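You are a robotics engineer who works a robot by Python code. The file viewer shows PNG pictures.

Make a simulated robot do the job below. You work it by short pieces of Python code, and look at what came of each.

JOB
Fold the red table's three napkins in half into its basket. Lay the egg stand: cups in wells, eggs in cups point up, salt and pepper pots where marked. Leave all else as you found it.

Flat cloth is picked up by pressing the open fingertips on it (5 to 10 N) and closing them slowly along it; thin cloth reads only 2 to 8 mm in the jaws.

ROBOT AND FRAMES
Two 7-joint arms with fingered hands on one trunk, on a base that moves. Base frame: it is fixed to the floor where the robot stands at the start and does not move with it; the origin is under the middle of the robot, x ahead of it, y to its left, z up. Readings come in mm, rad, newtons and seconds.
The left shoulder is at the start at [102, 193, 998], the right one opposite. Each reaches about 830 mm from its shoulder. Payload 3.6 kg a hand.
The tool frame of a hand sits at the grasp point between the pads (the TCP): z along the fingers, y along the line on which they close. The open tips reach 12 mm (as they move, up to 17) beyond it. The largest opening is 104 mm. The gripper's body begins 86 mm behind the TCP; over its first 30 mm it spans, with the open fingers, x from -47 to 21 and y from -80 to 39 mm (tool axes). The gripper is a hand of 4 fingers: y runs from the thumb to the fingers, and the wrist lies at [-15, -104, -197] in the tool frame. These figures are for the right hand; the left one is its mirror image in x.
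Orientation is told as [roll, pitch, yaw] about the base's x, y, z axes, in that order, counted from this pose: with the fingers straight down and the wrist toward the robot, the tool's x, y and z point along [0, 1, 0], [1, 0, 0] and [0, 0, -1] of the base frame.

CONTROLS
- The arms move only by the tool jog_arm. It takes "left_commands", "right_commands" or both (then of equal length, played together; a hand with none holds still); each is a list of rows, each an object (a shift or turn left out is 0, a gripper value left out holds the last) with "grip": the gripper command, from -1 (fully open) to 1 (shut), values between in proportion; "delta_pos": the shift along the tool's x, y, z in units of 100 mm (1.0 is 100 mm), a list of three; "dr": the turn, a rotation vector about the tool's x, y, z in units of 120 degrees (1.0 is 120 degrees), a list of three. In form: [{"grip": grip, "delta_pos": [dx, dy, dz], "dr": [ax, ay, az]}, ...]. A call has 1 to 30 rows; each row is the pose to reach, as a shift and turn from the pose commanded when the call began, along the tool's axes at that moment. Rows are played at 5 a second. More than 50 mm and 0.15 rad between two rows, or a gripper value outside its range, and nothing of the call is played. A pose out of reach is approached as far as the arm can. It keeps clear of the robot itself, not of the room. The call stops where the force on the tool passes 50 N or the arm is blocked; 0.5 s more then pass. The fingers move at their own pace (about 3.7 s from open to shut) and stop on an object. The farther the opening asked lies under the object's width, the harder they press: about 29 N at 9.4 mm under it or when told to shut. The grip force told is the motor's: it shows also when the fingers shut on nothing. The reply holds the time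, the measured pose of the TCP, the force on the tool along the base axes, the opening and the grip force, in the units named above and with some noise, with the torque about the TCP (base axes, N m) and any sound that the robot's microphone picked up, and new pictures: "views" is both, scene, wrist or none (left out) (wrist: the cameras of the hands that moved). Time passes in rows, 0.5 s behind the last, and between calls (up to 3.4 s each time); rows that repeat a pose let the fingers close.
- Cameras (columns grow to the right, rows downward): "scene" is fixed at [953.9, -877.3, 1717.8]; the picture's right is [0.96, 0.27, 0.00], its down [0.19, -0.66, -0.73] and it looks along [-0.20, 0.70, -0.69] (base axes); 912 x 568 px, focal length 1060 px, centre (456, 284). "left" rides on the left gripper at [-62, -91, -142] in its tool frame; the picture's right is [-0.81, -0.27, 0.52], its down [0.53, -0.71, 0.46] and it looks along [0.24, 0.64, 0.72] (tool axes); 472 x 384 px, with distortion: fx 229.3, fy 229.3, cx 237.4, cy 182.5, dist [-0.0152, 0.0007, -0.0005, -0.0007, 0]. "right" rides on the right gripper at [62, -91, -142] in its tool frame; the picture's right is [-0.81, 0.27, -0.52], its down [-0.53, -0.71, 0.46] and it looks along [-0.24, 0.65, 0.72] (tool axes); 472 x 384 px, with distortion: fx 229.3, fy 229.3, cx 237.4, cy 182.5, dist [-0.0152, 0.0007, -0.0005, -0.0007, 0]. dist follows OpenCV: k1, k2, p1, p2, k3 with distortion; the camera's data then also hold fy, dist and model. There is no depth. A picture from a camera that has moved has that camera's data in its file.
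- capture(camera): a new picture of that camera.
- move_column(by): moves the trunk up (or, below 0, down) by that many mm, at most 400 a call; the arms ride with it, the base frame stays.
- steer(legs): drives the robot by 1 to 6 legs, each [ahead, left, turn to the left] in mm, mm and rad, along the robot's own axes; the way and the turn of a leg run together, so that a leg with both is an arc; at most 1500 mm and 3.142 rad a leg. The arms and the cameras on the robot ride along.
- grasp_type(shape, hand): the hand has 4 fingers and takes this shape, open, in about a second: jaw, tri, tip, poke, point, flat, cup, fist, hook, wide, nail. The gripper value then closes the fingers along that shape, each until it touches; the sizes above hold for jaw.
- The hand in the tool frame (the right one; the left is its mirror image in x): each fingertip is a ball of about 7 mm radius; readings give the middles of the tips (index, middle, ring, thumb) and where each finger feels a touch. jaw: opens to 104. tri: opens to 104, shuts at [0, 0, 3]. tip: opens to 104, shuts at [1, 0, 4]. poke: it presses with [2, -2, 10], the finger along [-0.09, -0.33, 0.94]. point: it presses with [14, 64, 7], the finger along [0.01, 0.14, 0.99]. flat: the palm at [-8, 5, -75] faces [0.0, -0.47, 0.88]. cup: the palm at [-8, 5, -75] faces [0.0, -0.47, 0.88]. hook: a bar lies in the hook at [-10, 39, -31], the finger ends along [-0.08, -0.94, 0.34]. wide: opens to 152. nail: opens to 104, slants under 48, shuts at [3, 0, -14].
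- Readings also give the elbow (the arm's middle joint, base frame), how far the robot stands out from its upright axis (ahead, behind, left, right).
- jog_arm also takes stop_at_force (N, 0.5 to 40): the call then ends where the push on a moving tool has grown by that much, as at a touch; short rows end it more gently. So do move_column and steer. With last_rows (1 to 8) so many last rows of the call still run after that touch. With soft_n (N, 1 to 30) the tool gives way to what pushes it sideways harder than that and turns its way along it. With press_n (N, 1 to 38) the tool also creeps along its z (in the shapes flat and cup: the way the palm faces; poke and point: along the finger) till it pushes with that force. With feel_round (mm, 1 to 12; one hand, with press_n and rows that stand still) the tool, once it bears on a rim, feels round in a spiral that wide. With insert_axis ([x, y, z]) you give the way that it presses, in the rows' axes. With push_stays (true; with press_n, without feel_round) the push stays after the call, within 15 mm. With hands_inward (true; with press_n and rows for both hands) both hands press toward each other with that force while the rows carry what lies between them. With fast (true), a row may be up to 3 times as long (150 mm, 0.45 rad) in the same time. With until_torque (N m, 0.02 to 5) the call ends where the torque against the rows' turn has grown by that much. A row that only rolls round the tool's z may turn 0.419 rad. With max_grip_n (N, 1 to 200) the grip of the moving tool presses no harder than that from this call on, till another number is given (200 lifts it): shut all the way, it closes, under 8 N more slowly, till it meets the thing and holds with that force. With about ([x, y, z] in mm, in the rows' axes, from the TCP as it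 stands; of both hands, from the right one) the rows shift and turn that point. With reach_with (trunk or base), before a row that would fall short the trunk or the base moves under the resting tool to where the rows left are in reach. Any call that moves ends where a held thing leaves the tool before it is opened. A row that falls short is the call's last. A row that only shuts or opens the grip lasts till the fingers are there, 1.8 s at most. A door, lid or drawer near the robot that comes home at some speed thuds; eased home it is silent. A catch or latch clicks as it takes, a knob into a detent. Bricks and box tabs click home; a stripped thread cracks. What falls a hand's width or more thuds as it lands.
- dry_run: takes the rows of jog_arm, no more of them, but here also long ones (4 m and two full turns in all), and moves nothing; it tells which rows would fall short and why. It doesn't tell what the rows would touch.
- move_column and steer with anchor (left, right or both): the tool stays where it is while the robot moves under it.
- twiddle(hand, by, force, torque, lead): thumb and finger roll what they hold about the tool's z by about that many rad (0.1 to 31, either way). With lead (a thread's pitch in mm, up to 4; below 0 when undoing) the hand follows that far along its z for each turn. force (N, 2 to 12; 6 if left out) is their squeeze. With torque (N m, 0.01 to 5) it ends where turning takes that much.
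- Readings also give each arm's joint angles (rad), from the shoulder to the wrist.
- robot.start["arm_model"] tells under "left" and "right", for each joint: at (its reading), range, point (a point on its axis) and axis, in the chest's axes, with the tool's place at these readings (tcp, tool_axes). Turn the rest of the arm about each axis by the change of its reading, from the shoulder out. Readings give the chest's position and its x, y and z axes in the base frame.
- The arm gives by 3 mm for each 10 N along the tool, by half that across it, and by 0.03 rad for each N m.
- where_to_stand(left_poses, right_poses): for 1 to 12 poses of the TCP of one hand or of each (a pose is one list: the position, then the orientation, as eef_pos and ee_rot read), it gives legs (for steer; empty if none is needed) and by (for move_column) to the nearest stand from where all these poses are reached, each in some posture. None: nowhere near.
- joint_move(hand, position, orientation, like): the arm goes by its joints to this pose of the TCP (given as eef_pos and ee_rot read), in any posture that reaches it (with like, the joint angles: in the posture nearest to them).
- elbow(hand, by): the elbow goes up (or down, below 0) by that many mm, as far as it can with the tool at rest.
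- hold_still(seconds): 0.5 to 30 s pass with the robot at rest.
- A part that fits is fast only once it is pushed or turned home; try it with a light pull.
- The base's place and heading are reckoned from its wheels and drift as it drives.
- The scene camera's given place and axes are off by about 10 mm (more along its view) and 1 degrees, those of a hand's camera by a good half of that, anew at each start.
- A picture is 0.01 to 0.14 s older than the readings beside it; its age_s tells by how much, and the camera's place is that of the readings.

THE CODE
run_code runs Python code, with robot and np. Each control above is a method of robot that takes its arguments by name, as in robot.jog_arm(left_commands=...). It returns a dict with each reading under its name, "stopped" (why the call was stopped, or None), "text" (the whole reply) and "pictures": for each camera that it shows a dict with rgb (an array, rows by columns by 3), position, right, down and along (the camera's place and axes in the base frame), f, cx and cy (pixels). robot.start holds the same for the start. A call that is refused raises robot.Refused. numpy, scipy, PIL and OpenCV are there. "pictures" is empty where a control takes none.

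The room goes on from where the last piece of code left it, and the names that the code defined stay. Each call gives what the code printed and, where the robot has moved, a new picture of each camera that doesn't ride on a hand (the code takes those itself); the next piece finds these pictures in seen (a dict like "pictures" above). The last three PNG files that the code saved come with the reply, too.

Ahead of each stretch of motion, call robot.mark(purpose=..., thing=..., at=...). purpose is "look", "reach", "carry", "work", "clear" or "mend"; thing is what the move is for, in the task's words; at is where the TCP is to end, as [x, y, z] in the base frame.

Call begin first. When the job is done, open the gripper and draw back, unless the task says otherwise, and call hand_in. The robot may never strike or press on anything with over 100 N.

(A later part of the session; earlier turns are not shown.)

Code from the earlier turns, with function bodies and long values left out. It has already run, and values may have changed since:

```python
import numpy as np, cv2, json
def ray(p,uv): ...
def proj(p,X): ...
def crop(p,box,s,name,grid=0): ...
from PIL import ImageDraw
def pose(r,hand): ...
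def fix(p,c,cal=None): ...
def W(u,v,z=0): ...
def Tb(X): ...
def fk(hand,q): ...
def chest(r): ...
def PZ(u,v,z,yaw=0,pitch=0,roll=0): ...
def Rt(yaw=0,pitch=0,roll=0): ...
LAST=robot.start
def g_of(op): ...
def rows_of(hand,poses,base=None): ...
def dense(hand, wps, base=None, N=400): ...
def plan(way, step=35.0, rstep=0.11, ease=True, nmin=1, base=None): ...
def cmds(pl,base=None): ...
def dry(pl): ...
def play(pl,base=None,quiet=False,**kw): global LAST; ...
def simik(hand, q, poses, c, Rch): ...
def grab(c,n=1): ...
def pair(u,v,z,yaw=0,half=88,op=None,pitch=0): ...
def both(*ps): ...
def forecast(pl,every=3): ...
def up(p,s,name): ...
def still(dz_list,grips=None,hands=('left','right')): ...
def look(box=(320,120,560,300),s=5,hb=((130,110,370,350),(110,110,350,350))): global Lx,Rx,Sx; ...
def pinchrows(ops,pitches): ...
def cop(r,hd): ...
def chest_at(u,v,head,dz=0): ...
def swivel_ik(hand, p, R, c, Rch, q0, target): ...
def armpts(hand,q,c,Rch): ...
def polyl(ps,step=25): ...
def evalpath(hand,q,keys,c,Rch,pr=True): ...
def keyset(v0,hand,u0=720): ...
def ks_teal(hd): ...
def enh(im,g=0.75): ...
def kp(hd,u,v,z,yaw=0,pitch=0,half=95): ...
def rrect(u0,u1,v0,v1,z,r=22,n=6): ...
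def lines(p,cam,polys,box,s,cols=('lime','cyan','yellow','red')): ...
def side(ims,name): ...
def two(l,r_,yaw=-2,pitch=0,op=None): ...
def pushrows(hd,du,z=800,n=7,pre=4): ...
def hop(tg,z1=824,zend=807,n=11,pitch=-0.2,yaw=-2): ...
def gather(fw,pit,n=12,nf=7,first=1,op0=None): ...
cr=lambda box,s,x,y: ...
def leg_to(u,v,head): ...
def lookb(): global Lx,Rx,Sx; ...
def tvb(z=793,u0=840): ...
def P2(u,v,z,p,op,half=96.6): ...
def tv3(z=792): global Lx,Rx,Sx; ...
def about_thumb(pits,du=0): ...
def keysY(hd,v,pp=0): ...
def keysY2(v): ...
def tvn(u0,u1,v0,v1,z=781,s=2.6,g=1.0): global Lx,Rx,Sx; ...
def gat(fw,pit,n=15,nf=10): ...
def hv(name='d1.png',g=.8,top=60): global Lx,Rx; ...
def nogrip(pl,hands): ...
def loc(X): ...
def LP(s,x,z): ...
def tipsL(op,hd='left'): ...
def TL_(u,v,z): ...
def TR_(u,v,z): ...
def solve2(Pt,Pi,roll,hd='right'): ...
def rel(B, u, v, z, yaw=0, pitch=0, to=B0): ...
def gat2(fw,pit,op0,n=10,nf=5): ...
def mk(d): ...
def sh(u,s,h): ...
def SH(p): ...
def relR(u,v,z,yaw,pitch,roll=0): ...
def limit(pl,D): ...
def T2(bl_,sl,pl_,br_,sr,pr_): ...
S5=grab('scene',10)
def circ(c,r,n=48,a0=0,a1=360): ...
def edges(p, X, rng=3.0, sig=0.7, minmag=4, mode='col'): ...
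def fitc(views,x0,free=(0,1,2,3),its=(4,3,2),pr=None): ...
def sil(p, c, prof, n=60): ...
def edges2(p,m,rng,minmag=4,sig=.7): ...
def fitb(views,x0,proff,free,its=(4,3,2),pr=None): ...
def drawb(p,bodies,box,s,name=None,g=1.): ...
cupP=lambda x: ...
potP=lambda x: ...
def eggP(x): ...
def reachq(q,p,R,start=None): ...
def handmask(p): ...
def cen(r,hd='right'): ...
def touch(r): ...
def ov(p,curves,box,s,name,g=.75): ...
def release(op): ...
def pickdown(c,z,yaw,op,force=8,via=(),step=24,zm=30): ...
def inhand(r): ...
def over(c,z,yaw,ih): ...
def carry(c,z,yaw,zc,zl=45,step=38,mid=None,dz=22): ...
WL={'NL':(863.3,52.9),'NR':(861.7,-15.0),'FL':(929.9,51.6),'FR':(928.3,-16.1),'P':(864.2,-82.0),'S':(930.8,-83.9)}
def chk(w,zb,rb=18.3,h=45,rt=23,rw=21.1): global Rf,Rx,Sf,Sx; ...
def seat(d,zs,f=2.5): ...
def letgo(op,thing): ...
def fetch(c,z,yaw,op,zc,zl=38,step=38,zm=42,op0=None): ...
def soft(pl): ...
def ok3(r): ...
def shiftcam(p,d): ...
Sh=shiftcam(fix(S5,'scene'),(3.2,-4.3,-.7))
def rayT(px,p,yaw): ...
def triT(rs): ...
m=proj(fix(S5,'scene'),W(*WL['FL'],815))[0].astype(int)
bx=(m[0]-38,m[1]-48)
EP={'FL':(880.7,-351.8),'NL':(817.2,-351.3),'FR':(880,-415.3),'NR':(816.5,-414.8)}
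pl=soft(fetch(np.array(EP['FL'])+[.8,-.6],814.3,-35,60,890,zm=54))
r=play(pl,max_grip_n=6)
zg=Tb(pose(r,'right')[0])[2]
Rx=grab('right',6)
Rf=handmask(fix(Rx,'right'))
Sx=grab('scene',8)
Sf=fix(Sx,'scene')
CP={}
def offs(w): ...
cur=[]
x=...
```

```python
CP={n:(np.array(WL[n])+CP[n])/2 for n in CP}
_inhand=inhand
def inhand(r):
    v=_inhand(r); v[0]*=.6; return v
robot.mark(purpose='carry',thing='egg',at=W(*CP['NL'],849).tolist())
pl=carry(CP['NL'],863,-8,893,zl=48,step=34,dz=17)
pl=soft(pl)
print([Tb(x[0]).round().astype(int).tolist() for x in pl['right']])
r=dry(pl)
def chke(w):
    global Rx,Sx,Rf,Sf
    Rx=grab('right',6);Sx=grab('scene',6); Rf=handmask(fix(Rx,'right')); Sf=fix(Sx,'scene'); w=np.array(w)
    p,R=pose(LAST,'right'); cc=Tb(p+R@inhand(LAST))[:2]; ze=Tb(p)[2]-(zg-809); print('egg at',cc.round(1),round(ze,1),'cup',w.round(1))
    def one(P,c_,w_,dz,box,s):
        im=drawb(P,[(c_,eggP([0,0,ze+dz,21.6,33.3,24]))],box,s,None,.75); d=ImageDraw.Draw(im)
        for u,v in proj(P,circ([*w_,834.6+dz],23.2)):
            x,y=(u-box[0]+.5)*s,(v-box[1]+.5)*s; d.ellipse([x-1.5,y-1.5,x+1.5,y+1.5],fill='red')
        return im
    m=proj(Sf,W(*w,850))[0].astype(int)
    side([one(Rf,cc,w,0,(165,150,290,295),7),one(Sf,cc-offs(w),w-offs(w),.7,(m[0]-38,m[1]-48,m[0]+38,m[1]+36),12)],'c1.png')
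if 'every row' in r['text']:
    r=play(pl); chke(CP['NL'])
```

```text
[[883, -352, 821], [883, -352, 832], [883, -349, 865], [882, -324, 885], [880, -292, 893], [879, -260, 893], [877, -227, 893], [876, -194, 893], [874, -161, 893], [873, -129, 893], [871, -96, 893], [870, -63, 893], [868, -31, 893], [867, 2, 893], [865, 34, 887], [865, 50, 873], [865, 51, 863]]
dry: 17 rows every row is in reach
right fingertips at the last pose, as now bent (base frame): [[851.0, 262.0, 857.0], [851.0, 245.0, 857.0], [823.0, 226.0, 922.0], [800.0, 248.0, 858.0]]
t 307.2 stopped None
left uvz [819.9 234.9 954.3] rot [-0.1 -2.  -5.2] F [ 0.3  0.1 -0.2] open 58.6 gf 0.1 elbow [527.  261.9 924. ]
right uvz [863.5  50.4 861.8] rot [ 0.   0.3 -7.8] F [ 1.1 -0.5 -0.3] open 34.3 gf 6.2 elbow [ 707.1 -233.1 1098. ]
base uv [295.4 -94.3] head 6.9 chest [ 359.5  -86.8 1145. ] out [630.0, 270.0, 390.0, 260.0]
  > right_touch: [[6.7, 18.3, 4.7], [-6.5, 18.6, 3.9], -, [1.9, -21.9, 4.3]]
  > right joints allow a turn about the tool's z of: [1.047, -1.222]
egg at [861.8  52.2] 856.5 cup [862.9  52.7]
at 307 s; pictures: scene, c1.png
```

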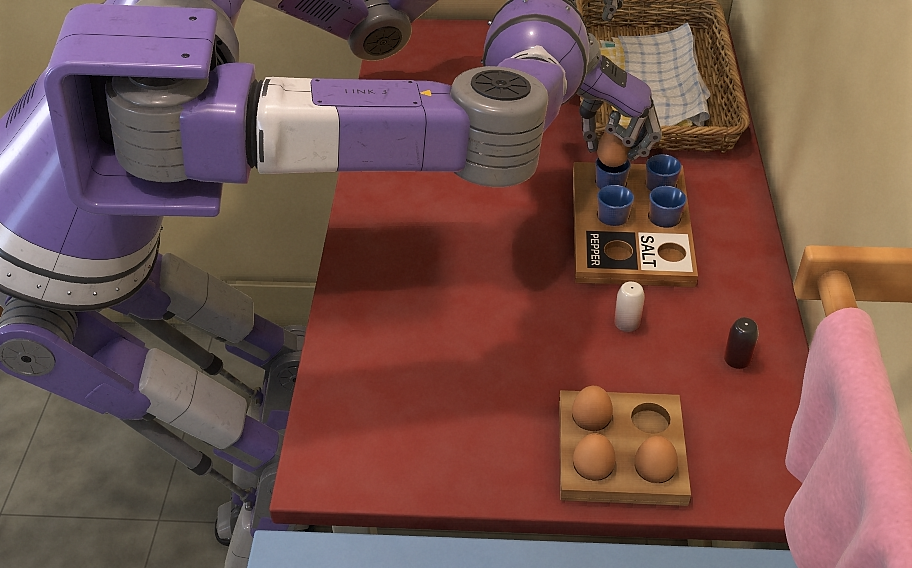

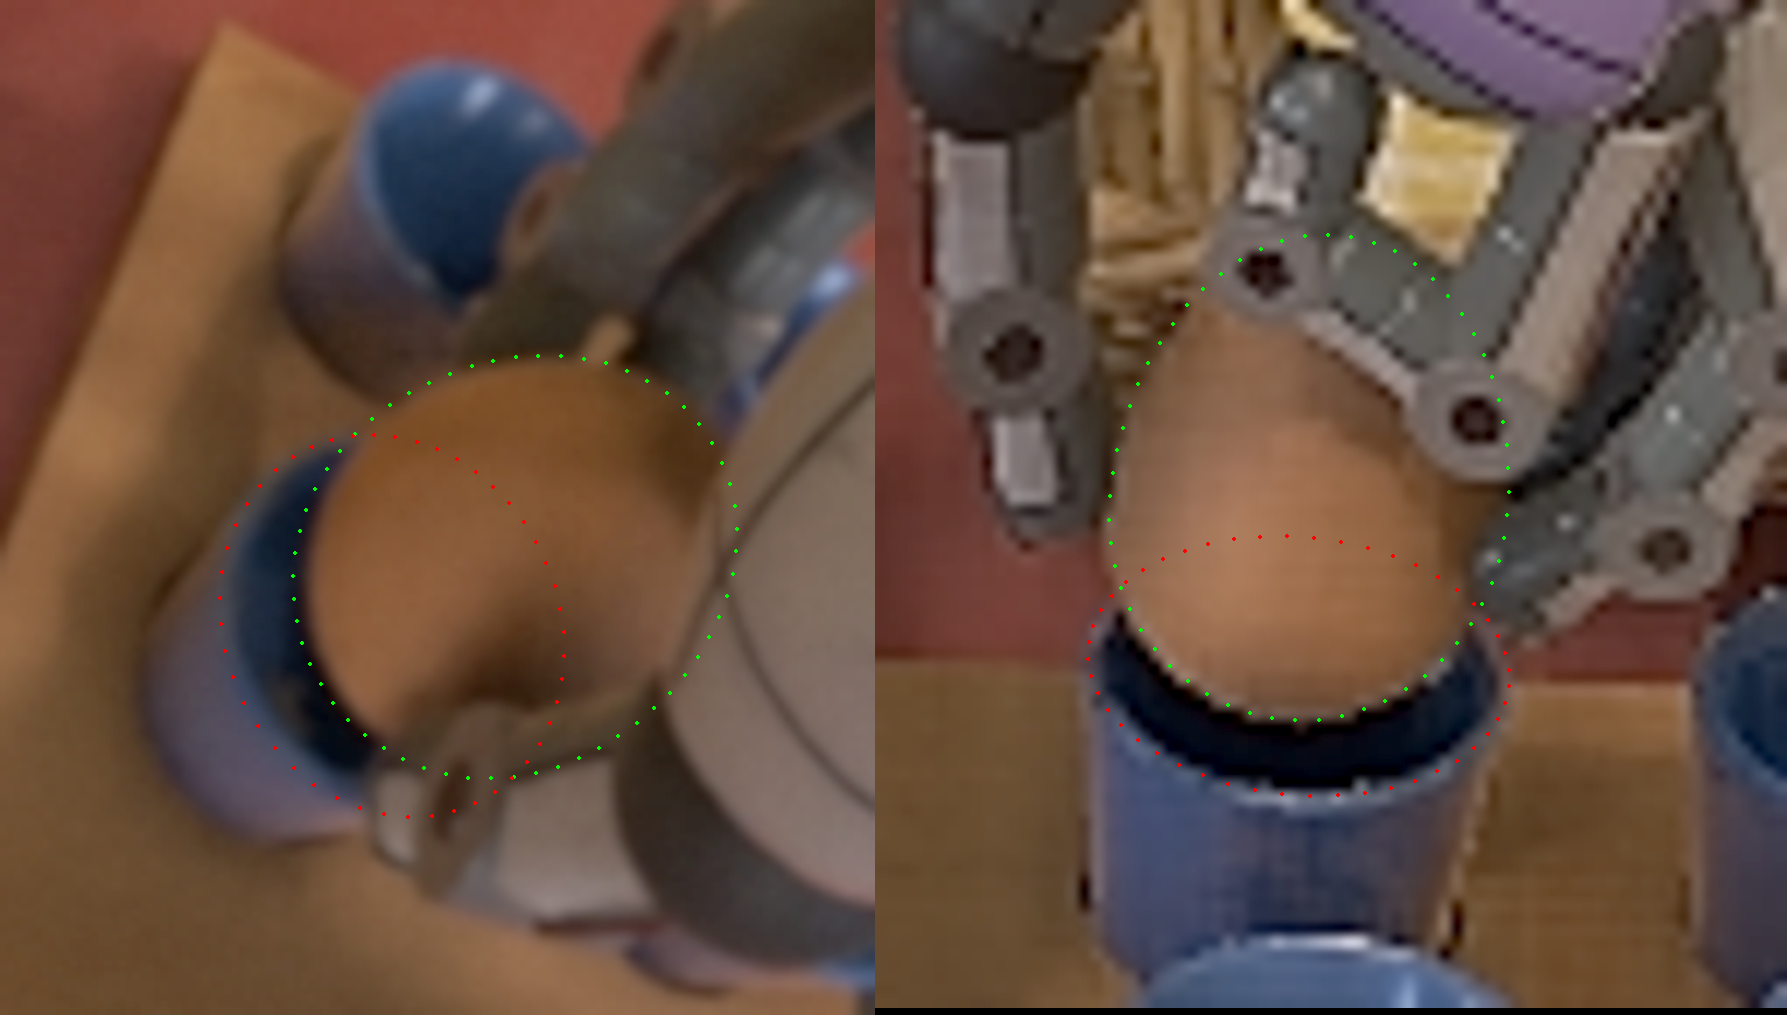

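```python
r=seat((1.2,1.0),(857,853.5,851,849,847.5,846,844.5),f=1.5)
chke(CP['NL'])
```

```text
t 309.3 stopped stopped in row 7 (right hand): the force on the tool changed by as much as was asked; the commanded pose now lies on the row's line, as far along as the tool got
left uvz [819.8 235.  954.3] rot [-0.1 -2.  -5.2] F [ 0.2  0.3 -0.1] open 58.6 gf 0.0 elbow [527.  261.9 924. ]
right uvz [865.2  51.6 845.5] rot [ 0.   0.3 -7.8] F [ 0.9 -0.3  0.4] open 35.1 gf 6.4 elbow [ 705.8 -229.7 1090. ]
base uv [295.4 -94.3] head 6.9 chest [ 359.4  -86.8 1145. ] out [640.0, 270.0, 390.0, 260.0]
  > right_touch: [[7.4, 19.4, 4.4], [-6.5, 17.7, 4.0], -, [0.3, -21.4, 4.0]]
  > right joints allow a turn about the tool's z of: [1.047, -1.222]
  > stopped in row 7 (right hand): the force on the tool changed by as much as was asked; the commanded pose now lies on the row's line, as far along as the tool got
egg at [863.6  52.9] 840.2 cup [862.9  52.7]
at 309 s; pictures: scene, c1.png
```

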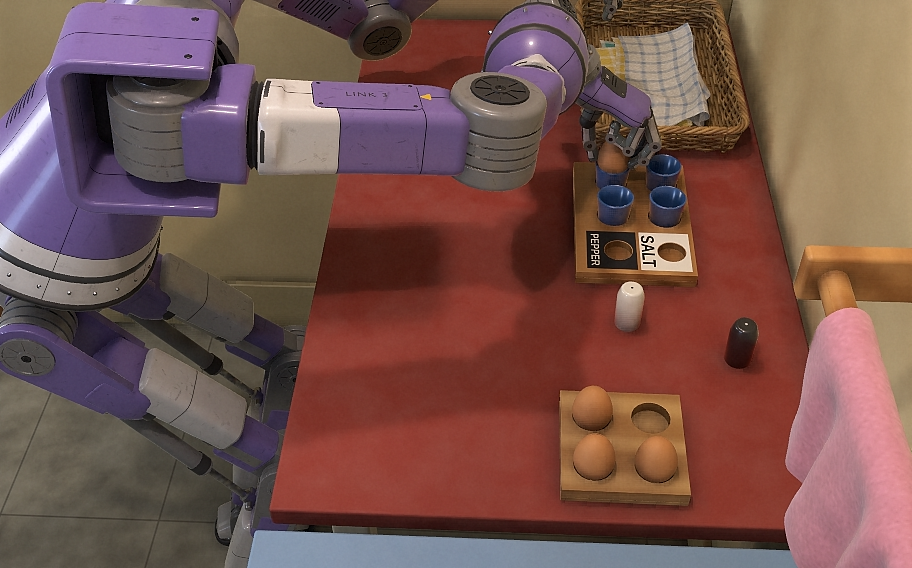

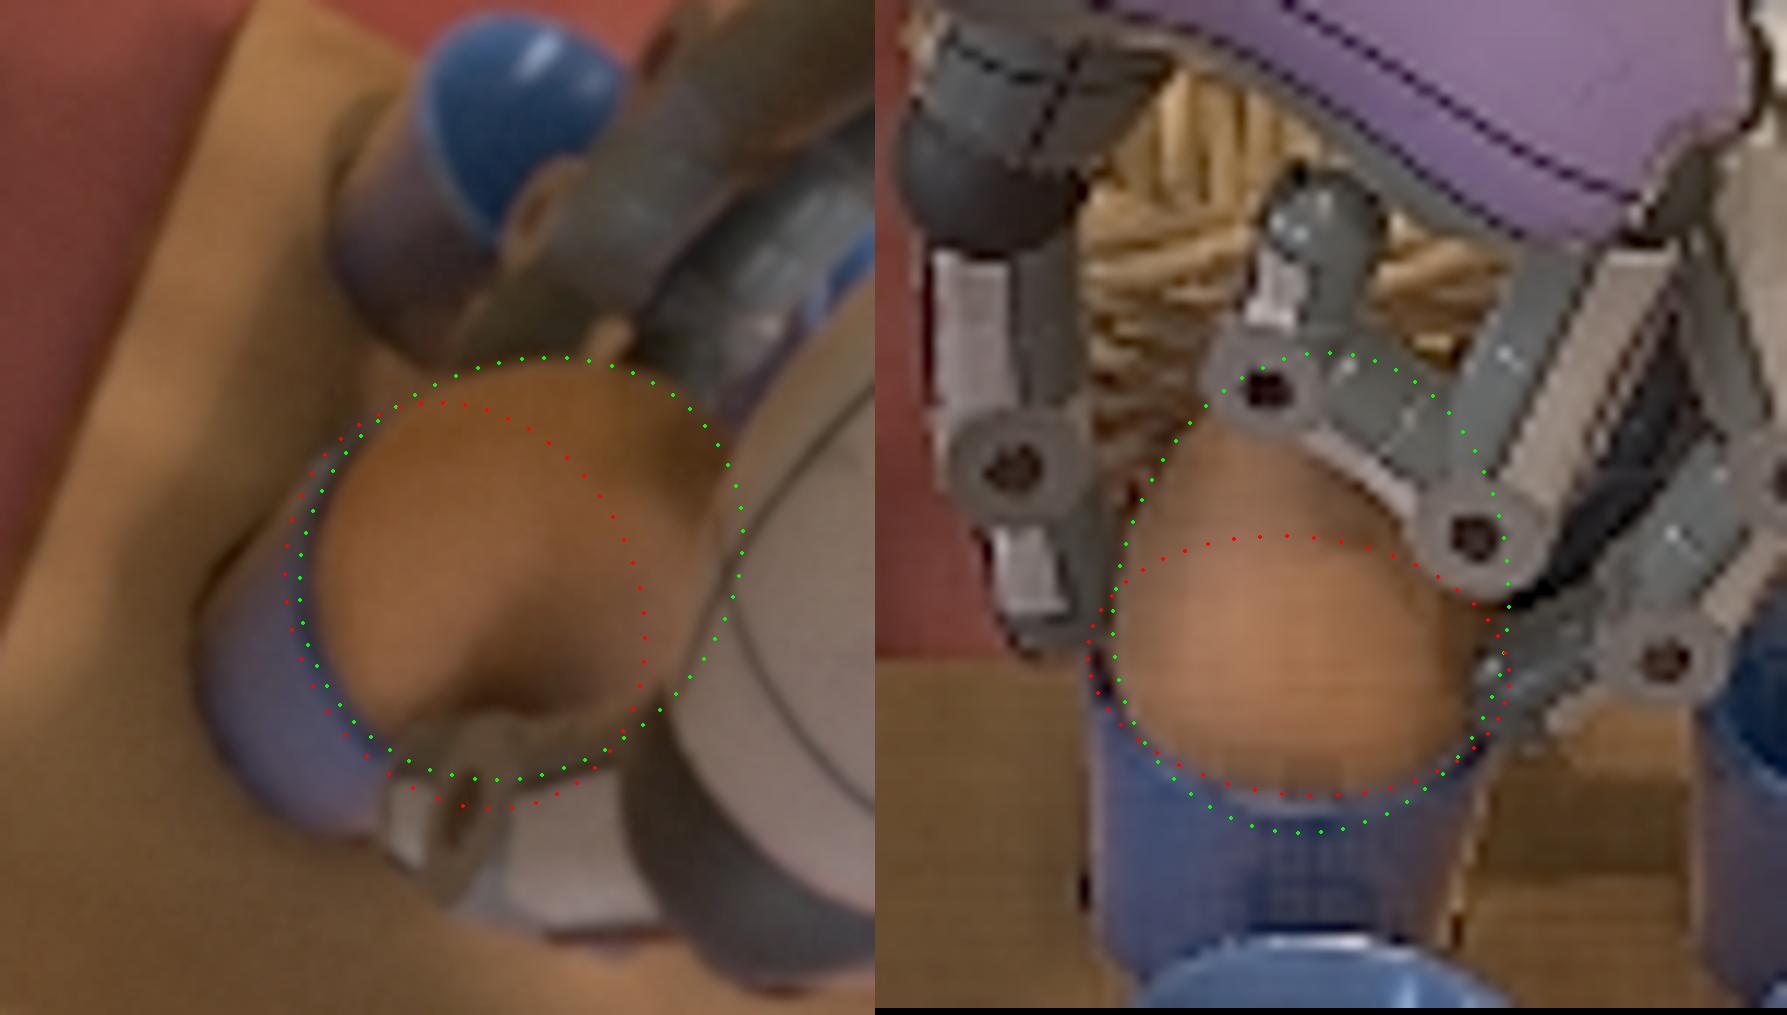

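```python
letgo(58,'egg')
pl=soft(fetch(np.array([880.6,-415.2]),814.6,-35,60,898,zl=46,zm=54))
print([Tb(x[0]).round().astype(int).tolist() for x in pl['right']]); r=dry(pl)
assert 'every row' in r['text']
robot.mark(purpose='reach',thing='egg',at=W(*EP['FR'],814).tolist())
r=play(pl,max_grip_n=6); print(cen(r),inhand(r)); zg=Tb(pose(r,'right')[0])[2]
Sx=grab('scene',6); Lx=grab('left',6)
side([enh(crop(Sx,(580,120,700,240),7,None),.9),enh(crop(Lx,(330,60,472,180),7,None),.8)],'c1.png')
```

```text
[[865, 51, 858], [865, 51, 882], [866, 24, 897], [867, -13, 898], [869, -49, 898], [870, -86, 898], [871, -123, 898], [872, -160, 898], [873, -196, 898], [875, -233, 898], [876, -270, 898], [877, -307, 898], [878, -343, 898], [879, -379, 893], [881, -413, 879], [881, -415, 861], [881, -415, 839], [881, -415, 822], [881, -415, 816], [881, -415, 815], [881, -415, 815]]
dry: 21 rows every row is in reach
right fingertips at the last pose, as now bent (base frame): [[989.0, -203.0, 813.0], [983.0, -219.0, 813.0], [936.0, -219.0, 872.0], [918.0, -185.0, 813.0]]
t 316.7 stopped None
left uvz [819.9 234.9 954.3] rot [ 0.  -2.  -5.2] F [ 0.1 -0.  -0.3] open 58.6 gf 0.0 elbow [527.  261.9 924. ]
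right uvz [ 879.6 -415.6  816.5] rot [  0.1  -0.2 -34.9] F [ 1.5 -0.8  0.4] open 35.4 gf 6.2 elbow [ 568.8 -538.2 1105. ]
base uv [295.4 -94.3] head 6.9 chest [ 359.5  -86.8 1145. ] out [620.0, 270.0, 390.0, 540.0]
  > right_touch: [[6.7, 18.9, 4.8], [-7.1, 17.9, 4.2], -, [0.4, -19.9, 4.2]]
  > right joints allow a turn about the tool's z of: [2.269, -0.873]
(array([ 879.1, -414.7]), 25.8, array([812.3, 812.8, 813.4])) [ 0.6 -1.   0. ]
at 317 s; pictures: scene, c1.png
```

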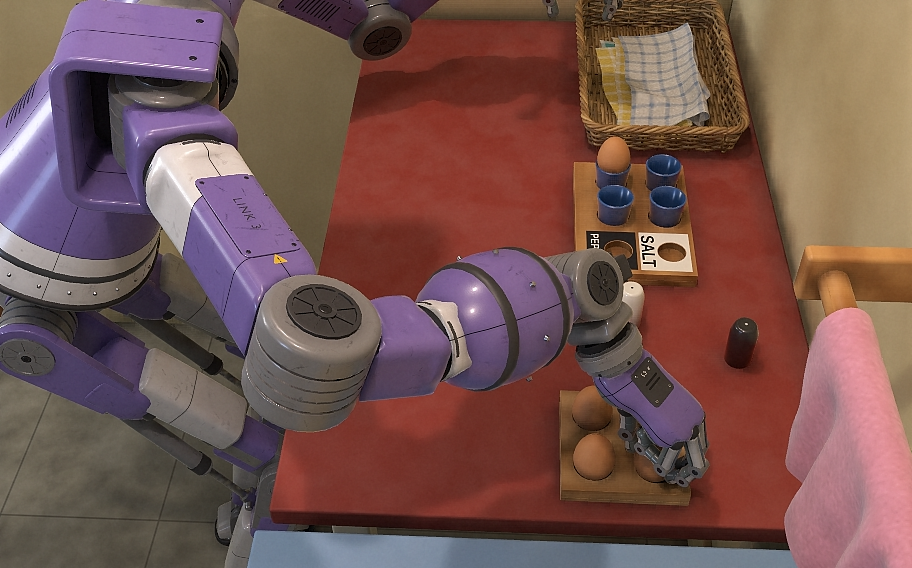

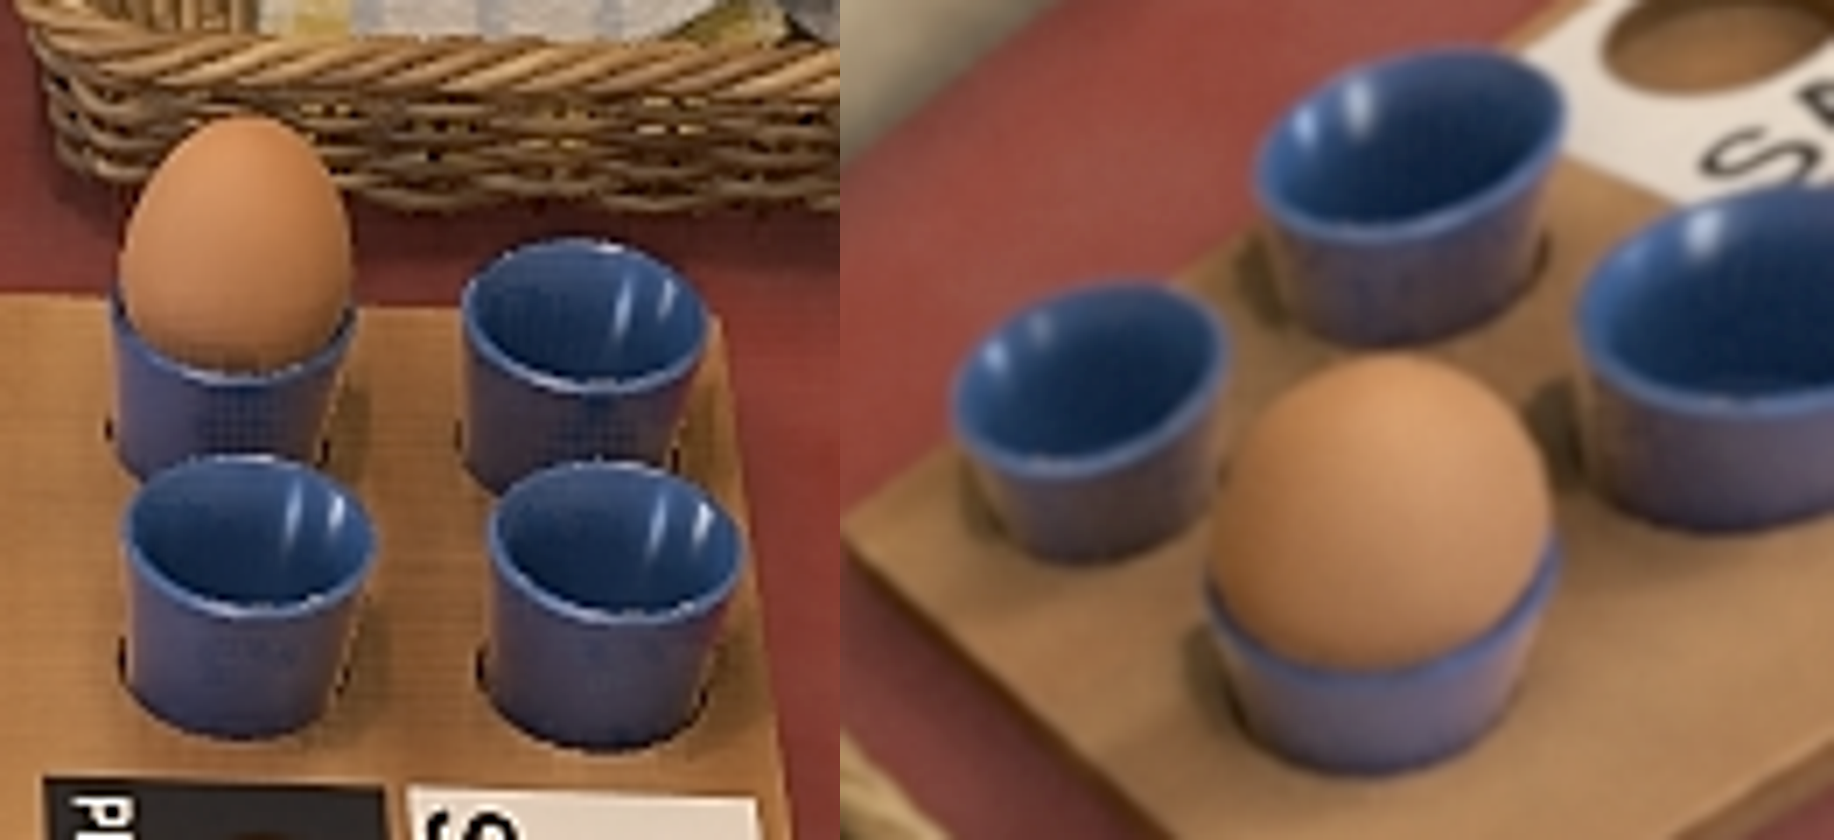

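```python
robot.mark(purpose='carry',thing='egg',at=W(*CP['NR'],848).tolist())
pl=soft(carry(CP['NR']+[.4,.4],862,-6,895,zl=48,step=34,dz=17))
print([Tb(x[0]).round().astype(int).tolist() for x in pl['right']])
r=dry(pl)
if 'every row' in r['text']:
    r=play(pl); chke(CP['NR'])
```

```text
[[880, -416, 823], [880, -415, 834], [879, -412, 867], [878, -387, 887], [877, -356, 895], [876, -324, 895], [874, -291, 895], [873, -259, 895], [872, -226, 895], [870, -194, 895], [869, -161, 895], [868, -129, 895], [866, -96, 895], [865, -64, 894], [864, -32, 887], [863, -17, 872], [863, -16, 862]]
dry: 17 rows every row is in reach
right fingertips at the last pose, as now bent (base frame): [[866.0, 199.0, 856.0], [868.0, 181.0, 856.0], [840.0, 162.0, 920.0], [817.0, 184.0, 857.0]]
t 320.7 stopped None
left uvz [819.8 235.1 954.4] rot [-0.1 -2.  -5.2] F [-0.   0.4 -0.1] open 58.6 gf 0.0 elbow [526.  262.1 925. ]
right uvz [864.3 -15.2 860.5] rot [-0.  -0.2 -6.2] F [ 0.9 -0.5 -0.3] open 34.8 gf 5.6 elbow [ 709.1 -301.4 1096. ]
base uv [295.4 -94.3] head 6.9 chest [ 359.4  -86.7 1145.3] out [630.0, 270.0, 390.0, 310.0]
  > right_touch: [[6.6, 19.2, 4.5], [-5.8, 18.0, 4.5], -, [1.3, -21.8, 4.0]]
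  > right joints allow a turn about the tool's z of: [1.571, -1.047]
egg at [863.3 -14.2] 853.0 cup [861.8 -15.3]
at 321 s; pictures: scene, c1.png
```

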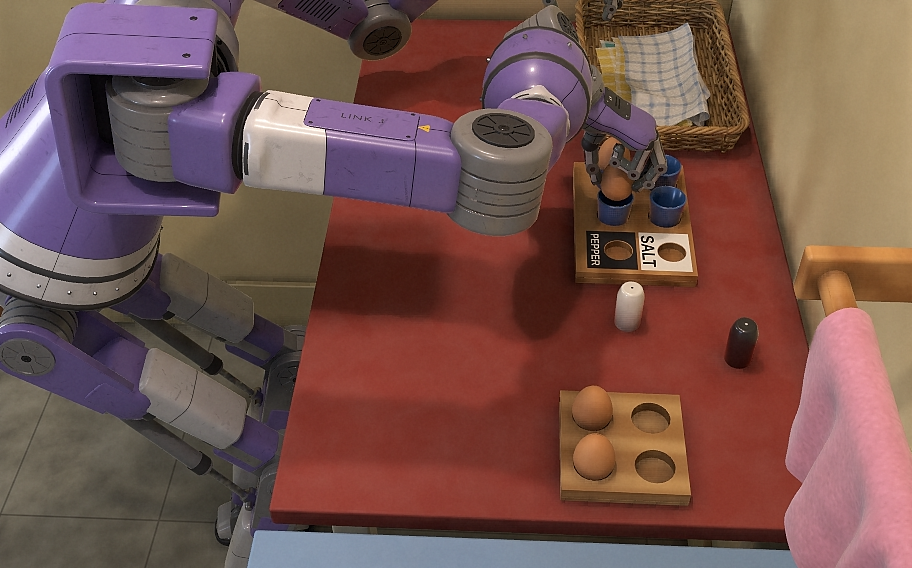

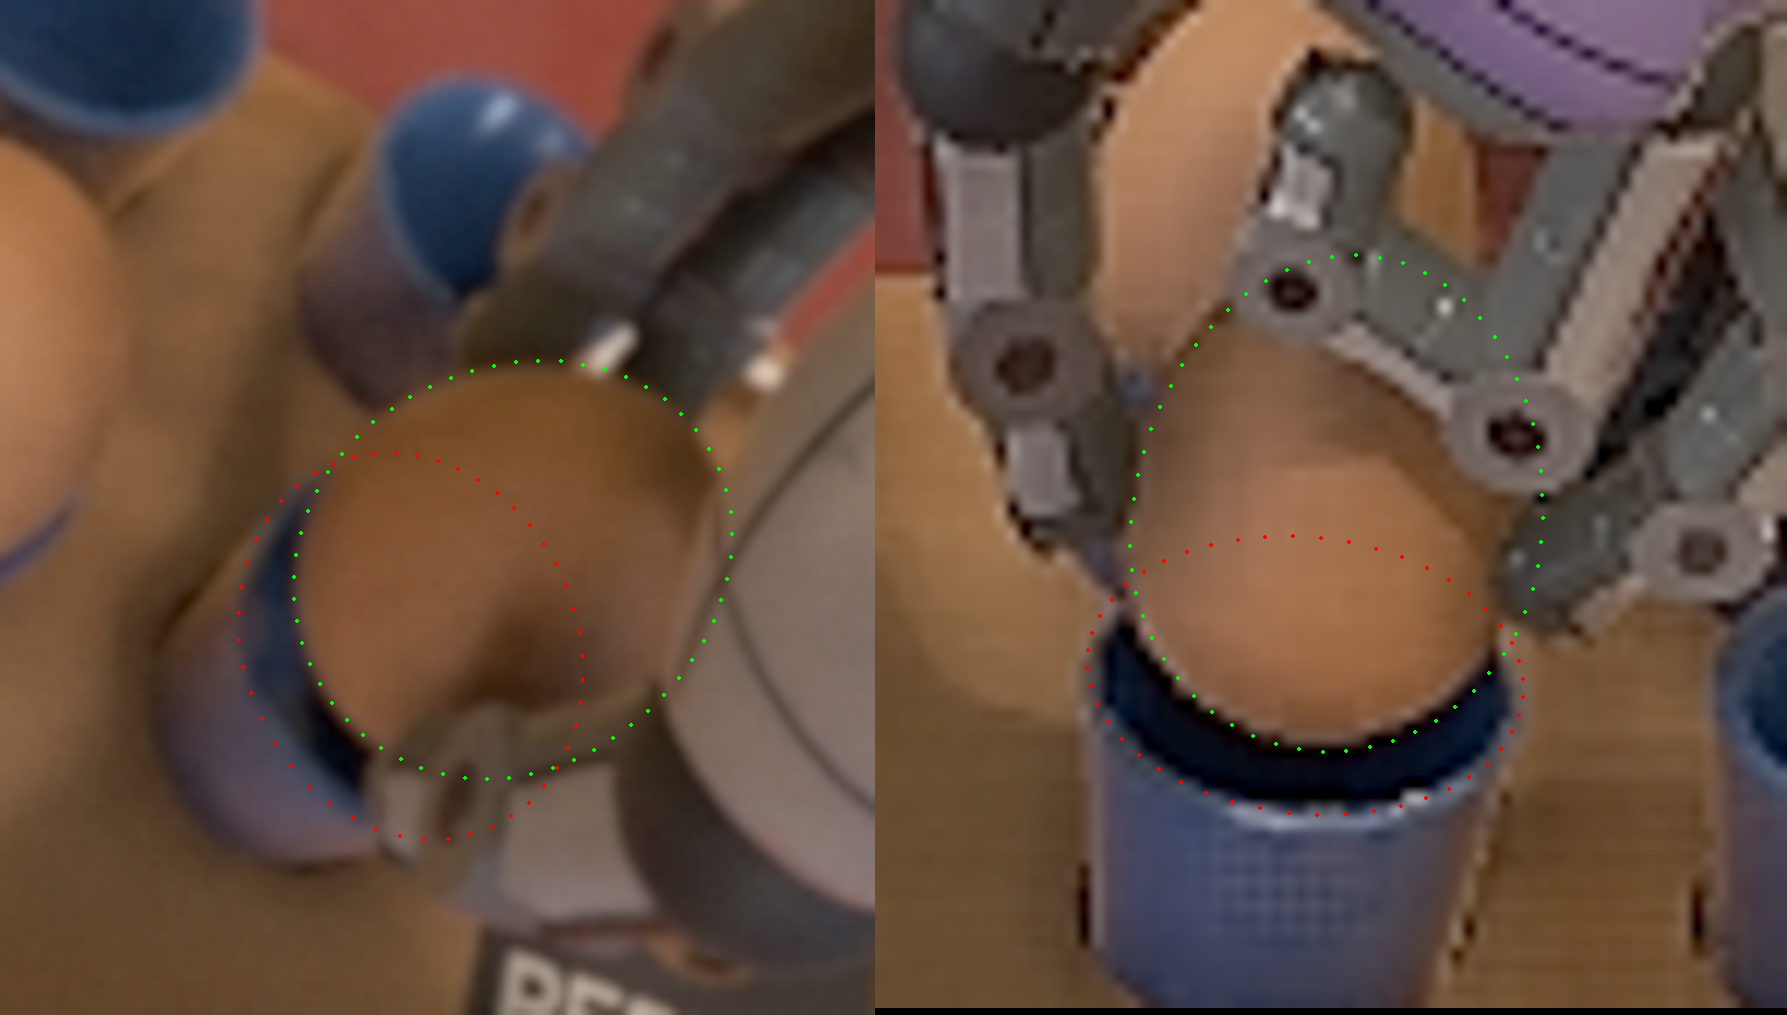

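```python
r=seat((-.6,-1.1),(856,852.5,850,848.3,846.8,845.4),f=1.5)
F=Tb(r['right_ft_force'])[2]; z=Tb(pose(r,'right')[0])[2]; print('seat',z-zg,F)
assert z-zg<33.5 and (r['stopped'] or F>0),(z,F)
letgo(58,'egg')
pl=soft(fetch(np.array([817.8,-350.8]),814.3,6,60,898,zl=46,zm=54))
print([Tb(x[0]).round().astype(int).tolist() for x in pl['right']]); r=dry(pl)
assert 'every row' in r['text']
robot.mark(purpose='reach',thing='egg',at=W(*EP['NL'],814).tolist())
r=play(pl,max_grip_n=6); print(cen(r),inhand(r)); zg=Tb(pose(r,'right')[0])[2]
Sx=grab('scene',6); Lx=grab('left',6)
side([enh(crop(Sx,(580,120,700,240),7,None),.9),enh(crop(Lx,(330,60,472,180),7,None),.8)],'c1.png')
```

```text
t 322.5 stopped stopped in row 6 (right hand): the force on the tool changed by as much as was asked; the commanded pose now lies on the row's line, as far along as the tool got
left uvz [819.8 235.  954.4] rot [ 0.  -2.  -5.2] F [-0.1  0.3  0. ] open 58.6 gf 0.1 elbow [526.  262.1 925. ]
right uvz [863.8 -16.6 848. ] rot [-0.  -0.2 -6.2] F [ 0.8 -0.7  0.8] open 34.8 gf 5.6 elbow [ 707.9 -302.2 1090. ]
base uv [295.4 -94.3] head 6.9 chest [ 359.3  -86.7 1145.3] out [630.0, 270.0, 390.0, 310.0]
  > right_touch: [[6.7, 19.3, 5.3], [-7.3, 18.3, 4.0], -, [1.0, -22.1, 4.0]]
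  > right joints allow a turn about the tool's z of: [1.571, -1.047]
  > stopped in row 6 (right hand): the force on the tool changed by as much as was asked; the commanded pose now lies on the row's line, as far along as the tool got
seat 31.5 0.8
[[864, -17, 860], [864, -17, 883], [861, -41, 897], [856, -75, 898], [851, -110, 898], [846, -145, 898], [841, -179, 898], [837, -214, 898], [832, -249, 898], [827, -283, 898], [822, -317, 892], [818, -349, 878], [818, -351, 860], [818, -351, 839], [818, -351, 821], [818, -351, 816], [818, -351, 814], [818, -351, 814]]
dry: 18 rows every row is in reach
right fingertips at the last pose, as now bent (base frame): [[908.0, -130.0, 811.0], [913.0, -145.0, 811.0], [878.0, -175.0, 872.0], [842.0, -162.0, 813.0]]
t 329.3 stopped None
left uvz [819.9 234.9 954.4] rot [-0.1 -2.  -5.2] F [-0.2 -0.1 -0.3] open 58.6 gf 0.2 elbow [526.  262.1 925. ]
right uvz [ 817.4 -351.   815.5] rot [-0.   0.3  5.8] F [ 1.2 -0.6  0.5] open 37.3 gf 5.4 elbow [ 519.3 -564.3 1112. ]
base uv [295.4 -94.3] head 6.9 chest [ 359.4  -86.8 1145.3] out [620.0, 270.0, 390.0, 560.0]
  > right_touch: [[5.9, 19.8, 4.7], [-7.2, 19.1, 4.6], -, [1.1, -22.3, 3.1]]
  > right joints allow a turn about the tool's z of: [5.585, -0.349]
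(array([ 816.7, -351.8]), 27.1, array([811.8, 811.7, 812.7])) [ 0.3 -0.8  0. ]
at 329 s; pictures: scene, c1.png
```

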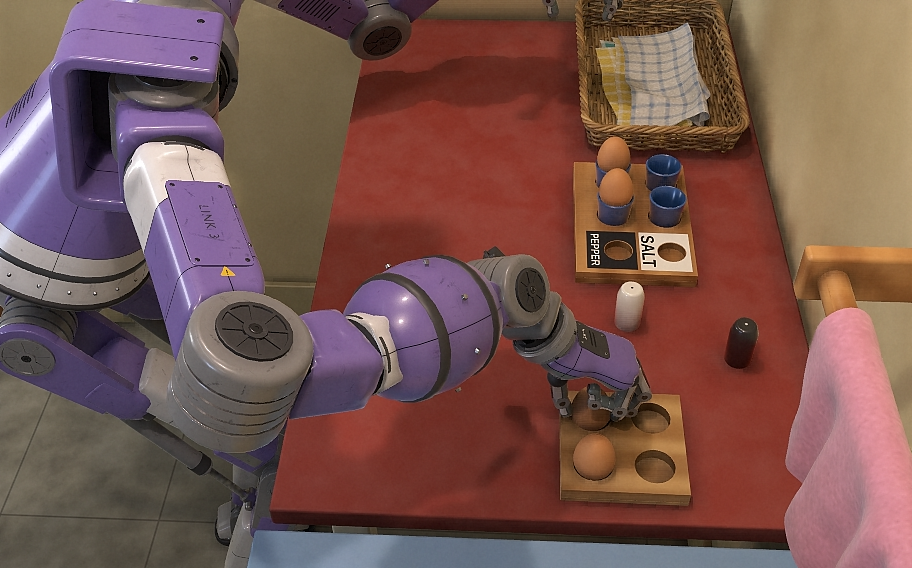

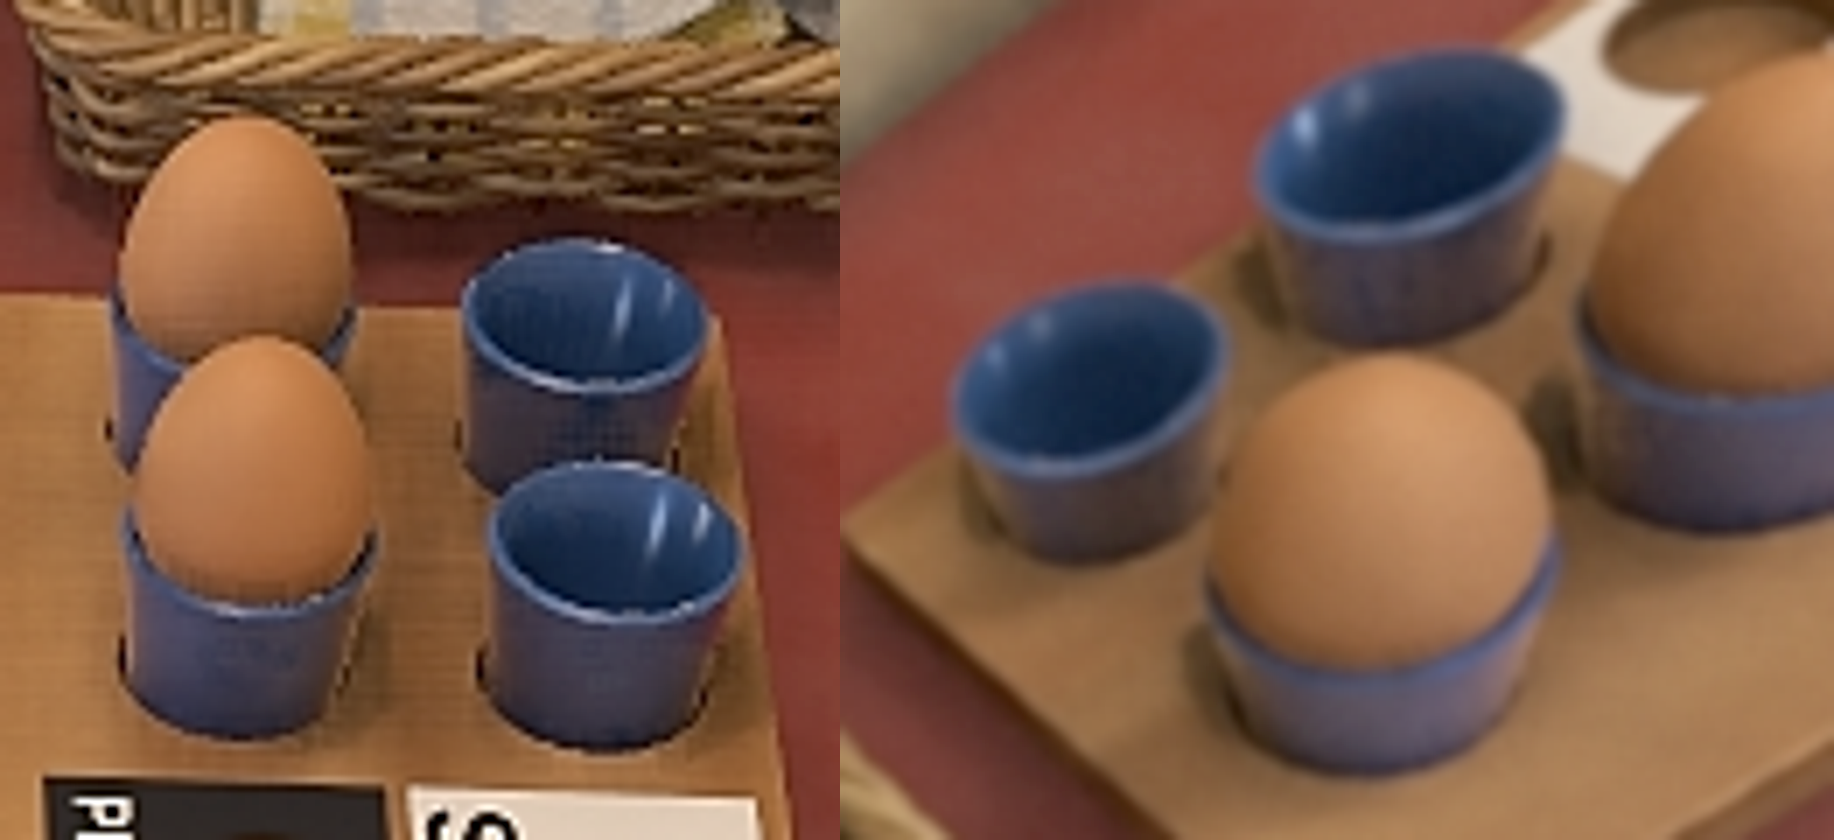

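```python
robot.mark(purpose='carry',thing='egg',at=W(*CP['FL'],847).tolist())
pl=soft(carry(CP['FL'],861,38,914,zl=48,step=34,dz=26))
print([Tb(x[0]).round().astype(int).tolist() for x in pl['right']])
r=dry(pl)
if 'every row' in r['text']:
    r=play(pl); chke(CP['FL'])
```

```text
[[817, -351, 822], [818, -351, 834], [818, -347, 867], [823, -330, 894], [831, -303, 912], [840, -271, 914], [849, -239, 914], [858, -207, 914], [867, -175, 914], [876, -143, 914], [885, -111, 914], [894, -79, 914], [903, -47, 914], [912, -15, 914], [921, 17, 909], [929, 44, 893], [931, 51, 871], [931, 51, 861]]
dry: 18 rows every row is in reach
right fingertips at the last pose, as now bent (base frame): [[900.0, 293.0, 856.0], [913.0, 281.0, 856.0], [906.0, 247.0, 920.0], [873.0, 247.0, 857.0]]
t 333.4 stopped None
left uvz [819.9 235.  954.4] rot [ 0.  -2.  -5.2] F [-0.3  0.2 -0.3] open 58.6 gf 0.2 elbow [526.  262.1 925. ]
right uvz [929.4  52.4 860.1] rot [-0.3  0.  38.1] F [ 1.  -0.5 -0.4] open 37.3 gf 6.3 elbow [ 709.6 -269.7 1095. ]
base uv [295.4 -94.3] head 6.9 chest [ 359.3  -86.7 1146. ] out [700.0, 270.0, 390.0, 290.0]
  > right_touch: [[6.1, 20.2, 5.0], [-6.7, 18.3, 5.0], -, [0.6, -21.9, 4.5]]
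  > right joints allow a turn about the tool's z of: [1.396, -0.175]
egg at [927.9  52.3] 853.6 cup [930.1  51.1]
at 333 s; pictures: scene, c1.png
```

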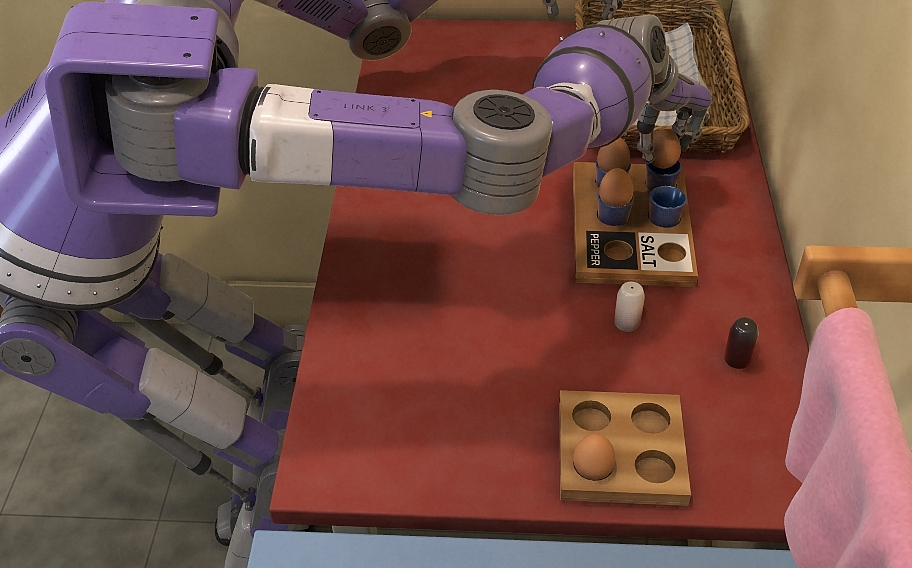

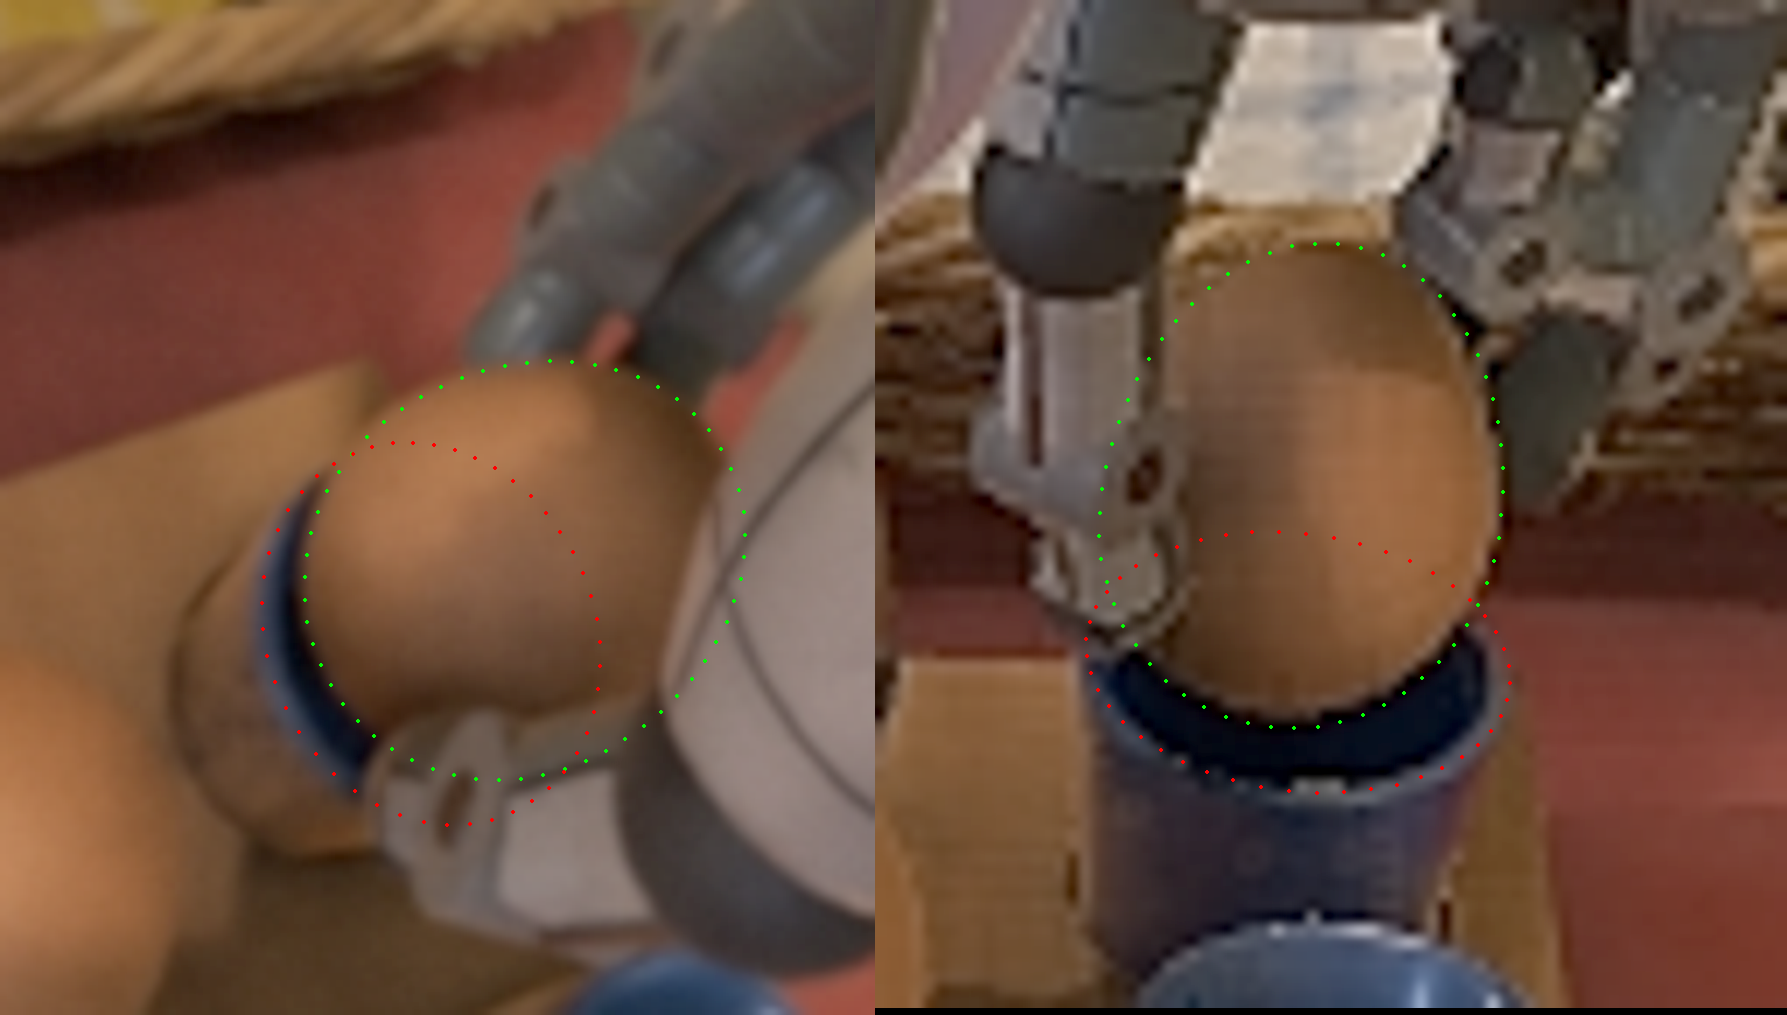

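```python
r=seat((1.2,-1.3),(855,851.5,849,847.3,845.8,844.4),f=1.5)
F=Tb(r['right_ft_force'])[2]; z=Tb(pose(r,'right')[0])[2]; print('seat',z-zg,F)
assert z-zg<33.5 and (r['stopped'] or F>0),(z,F)
letgo(56,'egg')
pl=soft(fetch(np.array([817.0,-414.6]),814.0,-6,60,906,zl=48,zm=54))
print([Tb(x[0]).round().astype(int).tolist() for x in pl['right']]); r=dry(pl)
assert 'every row' in r['text']
robot.mark(purpose='reach',thing='egg',at=W(*EP['NR'],814).tolist())
r=play(pl,max_grip_n=6); print(cen(r),inhand(r)); zg=Tb(pose(r,'right')[0])[2]
Sx=grab('scene',6); Lx=grab('left',6)
side([enh(crop(Sx,(580,120,700,240),7,None),.9),enh(crop(Lx,(330,60,472,180),7,None),.8)],'c1.png')
```

```text
t 335.2 stopped stopped in row 6 (right hand): the force on the tool changed by as much as was asked; the commanded pose now lies on the row's line, as far along as the tool got
left uvz [819.8 235.  954.3] rot [ 0.  -2.  -5.2] F [-0.1  0.3 -0.4] open 58.6 gf 0.0 elbow [526.  262.1 925. ]
right uvz [930.7  50.7 846.3] rot [-0.3 -0.1 38.1] F [ 1.2 -0.4  0.3] open 37.5 gf 6.0 elbow [ 708.6 -269.4 1088. ]
base uv [295.4 -94.3] head 6.9 chest [ 359.3  -86.8 1146. ] out [700.0, 270.0, 390.0, 290.0]
  > right_touch: [[5.6, 19.7, 4.8], [-7.4, 19.1, 5.1], -, [0.9, -21.9, 3.0]]
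  > right joints allow a turn about the tool's z of: [1.396, -0.175]
  > stopped in row 6 (right hand): the force on the tool changed by as much as was asked; the commanded pose now lies on the row's line, as far along as the tool got
seat 30.799999999999955 0.3
[[931, 51, 859], [931, 50, 882], [926, 29, 903], [917, -5, 906], [909, -39, 906], [900, -74, 906], [892, -109, 906], [883, -143, 906], [875, -178, 906], [866, -212, 906], [858, -247, 906], [850, -281, 906], [841, -316, 906], [833, -351, 906], [825, -383, 897], [817, -413, 878], [817, -415, 860], [817, -415, 838], [817, -415, 821], [817, -415, 816], [817, -415, 814], [817, -415, 814]]
dry: 22 rows every row is in reach
right fingertips at the last pose, as now bent (base frame): [[925.0, -198.0, 810.0], [927.0, -215.0, 810.0], [888.0, -237.0, 871.0], [856.0, -216.0, 811.0]]
t 342.7 stopped None
left uvz [819.8 235.  954.4] rot [-0.1 -2.  -5.2] F [-0.3  0.2  0. ] open 58.6 gf 0.0 elbow [526.  262.1 925. ]
right uvz [ 817.3 -414.7  814.2] rot [-0.2  0.1 -5.8] F [ 0.9 -0.3  0.7] open 36.2 gf 4.5 elbow [ 492.2 -574.2 1115. ]
base uv [295.4 -94.3] head 6.9 chest [ 359.3  -86.7 1145.6] out [620.0, 270.0, 390.0, 560.0]
  > right_touch: [[7.3, 19.8, 3.9], [-6.1, 19.3, 5.2], -, [-0.1, -22.8, 3.5]]
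  > right joints allow a turn about the tool's z of: [5.585, -0.524]
(array([ 816., -415.]), 27.4, array([810.4, 810.3, 811.2])) [ 0.3 -1.3  0. ]
at 343 s; pictures: scene, c1.png
```

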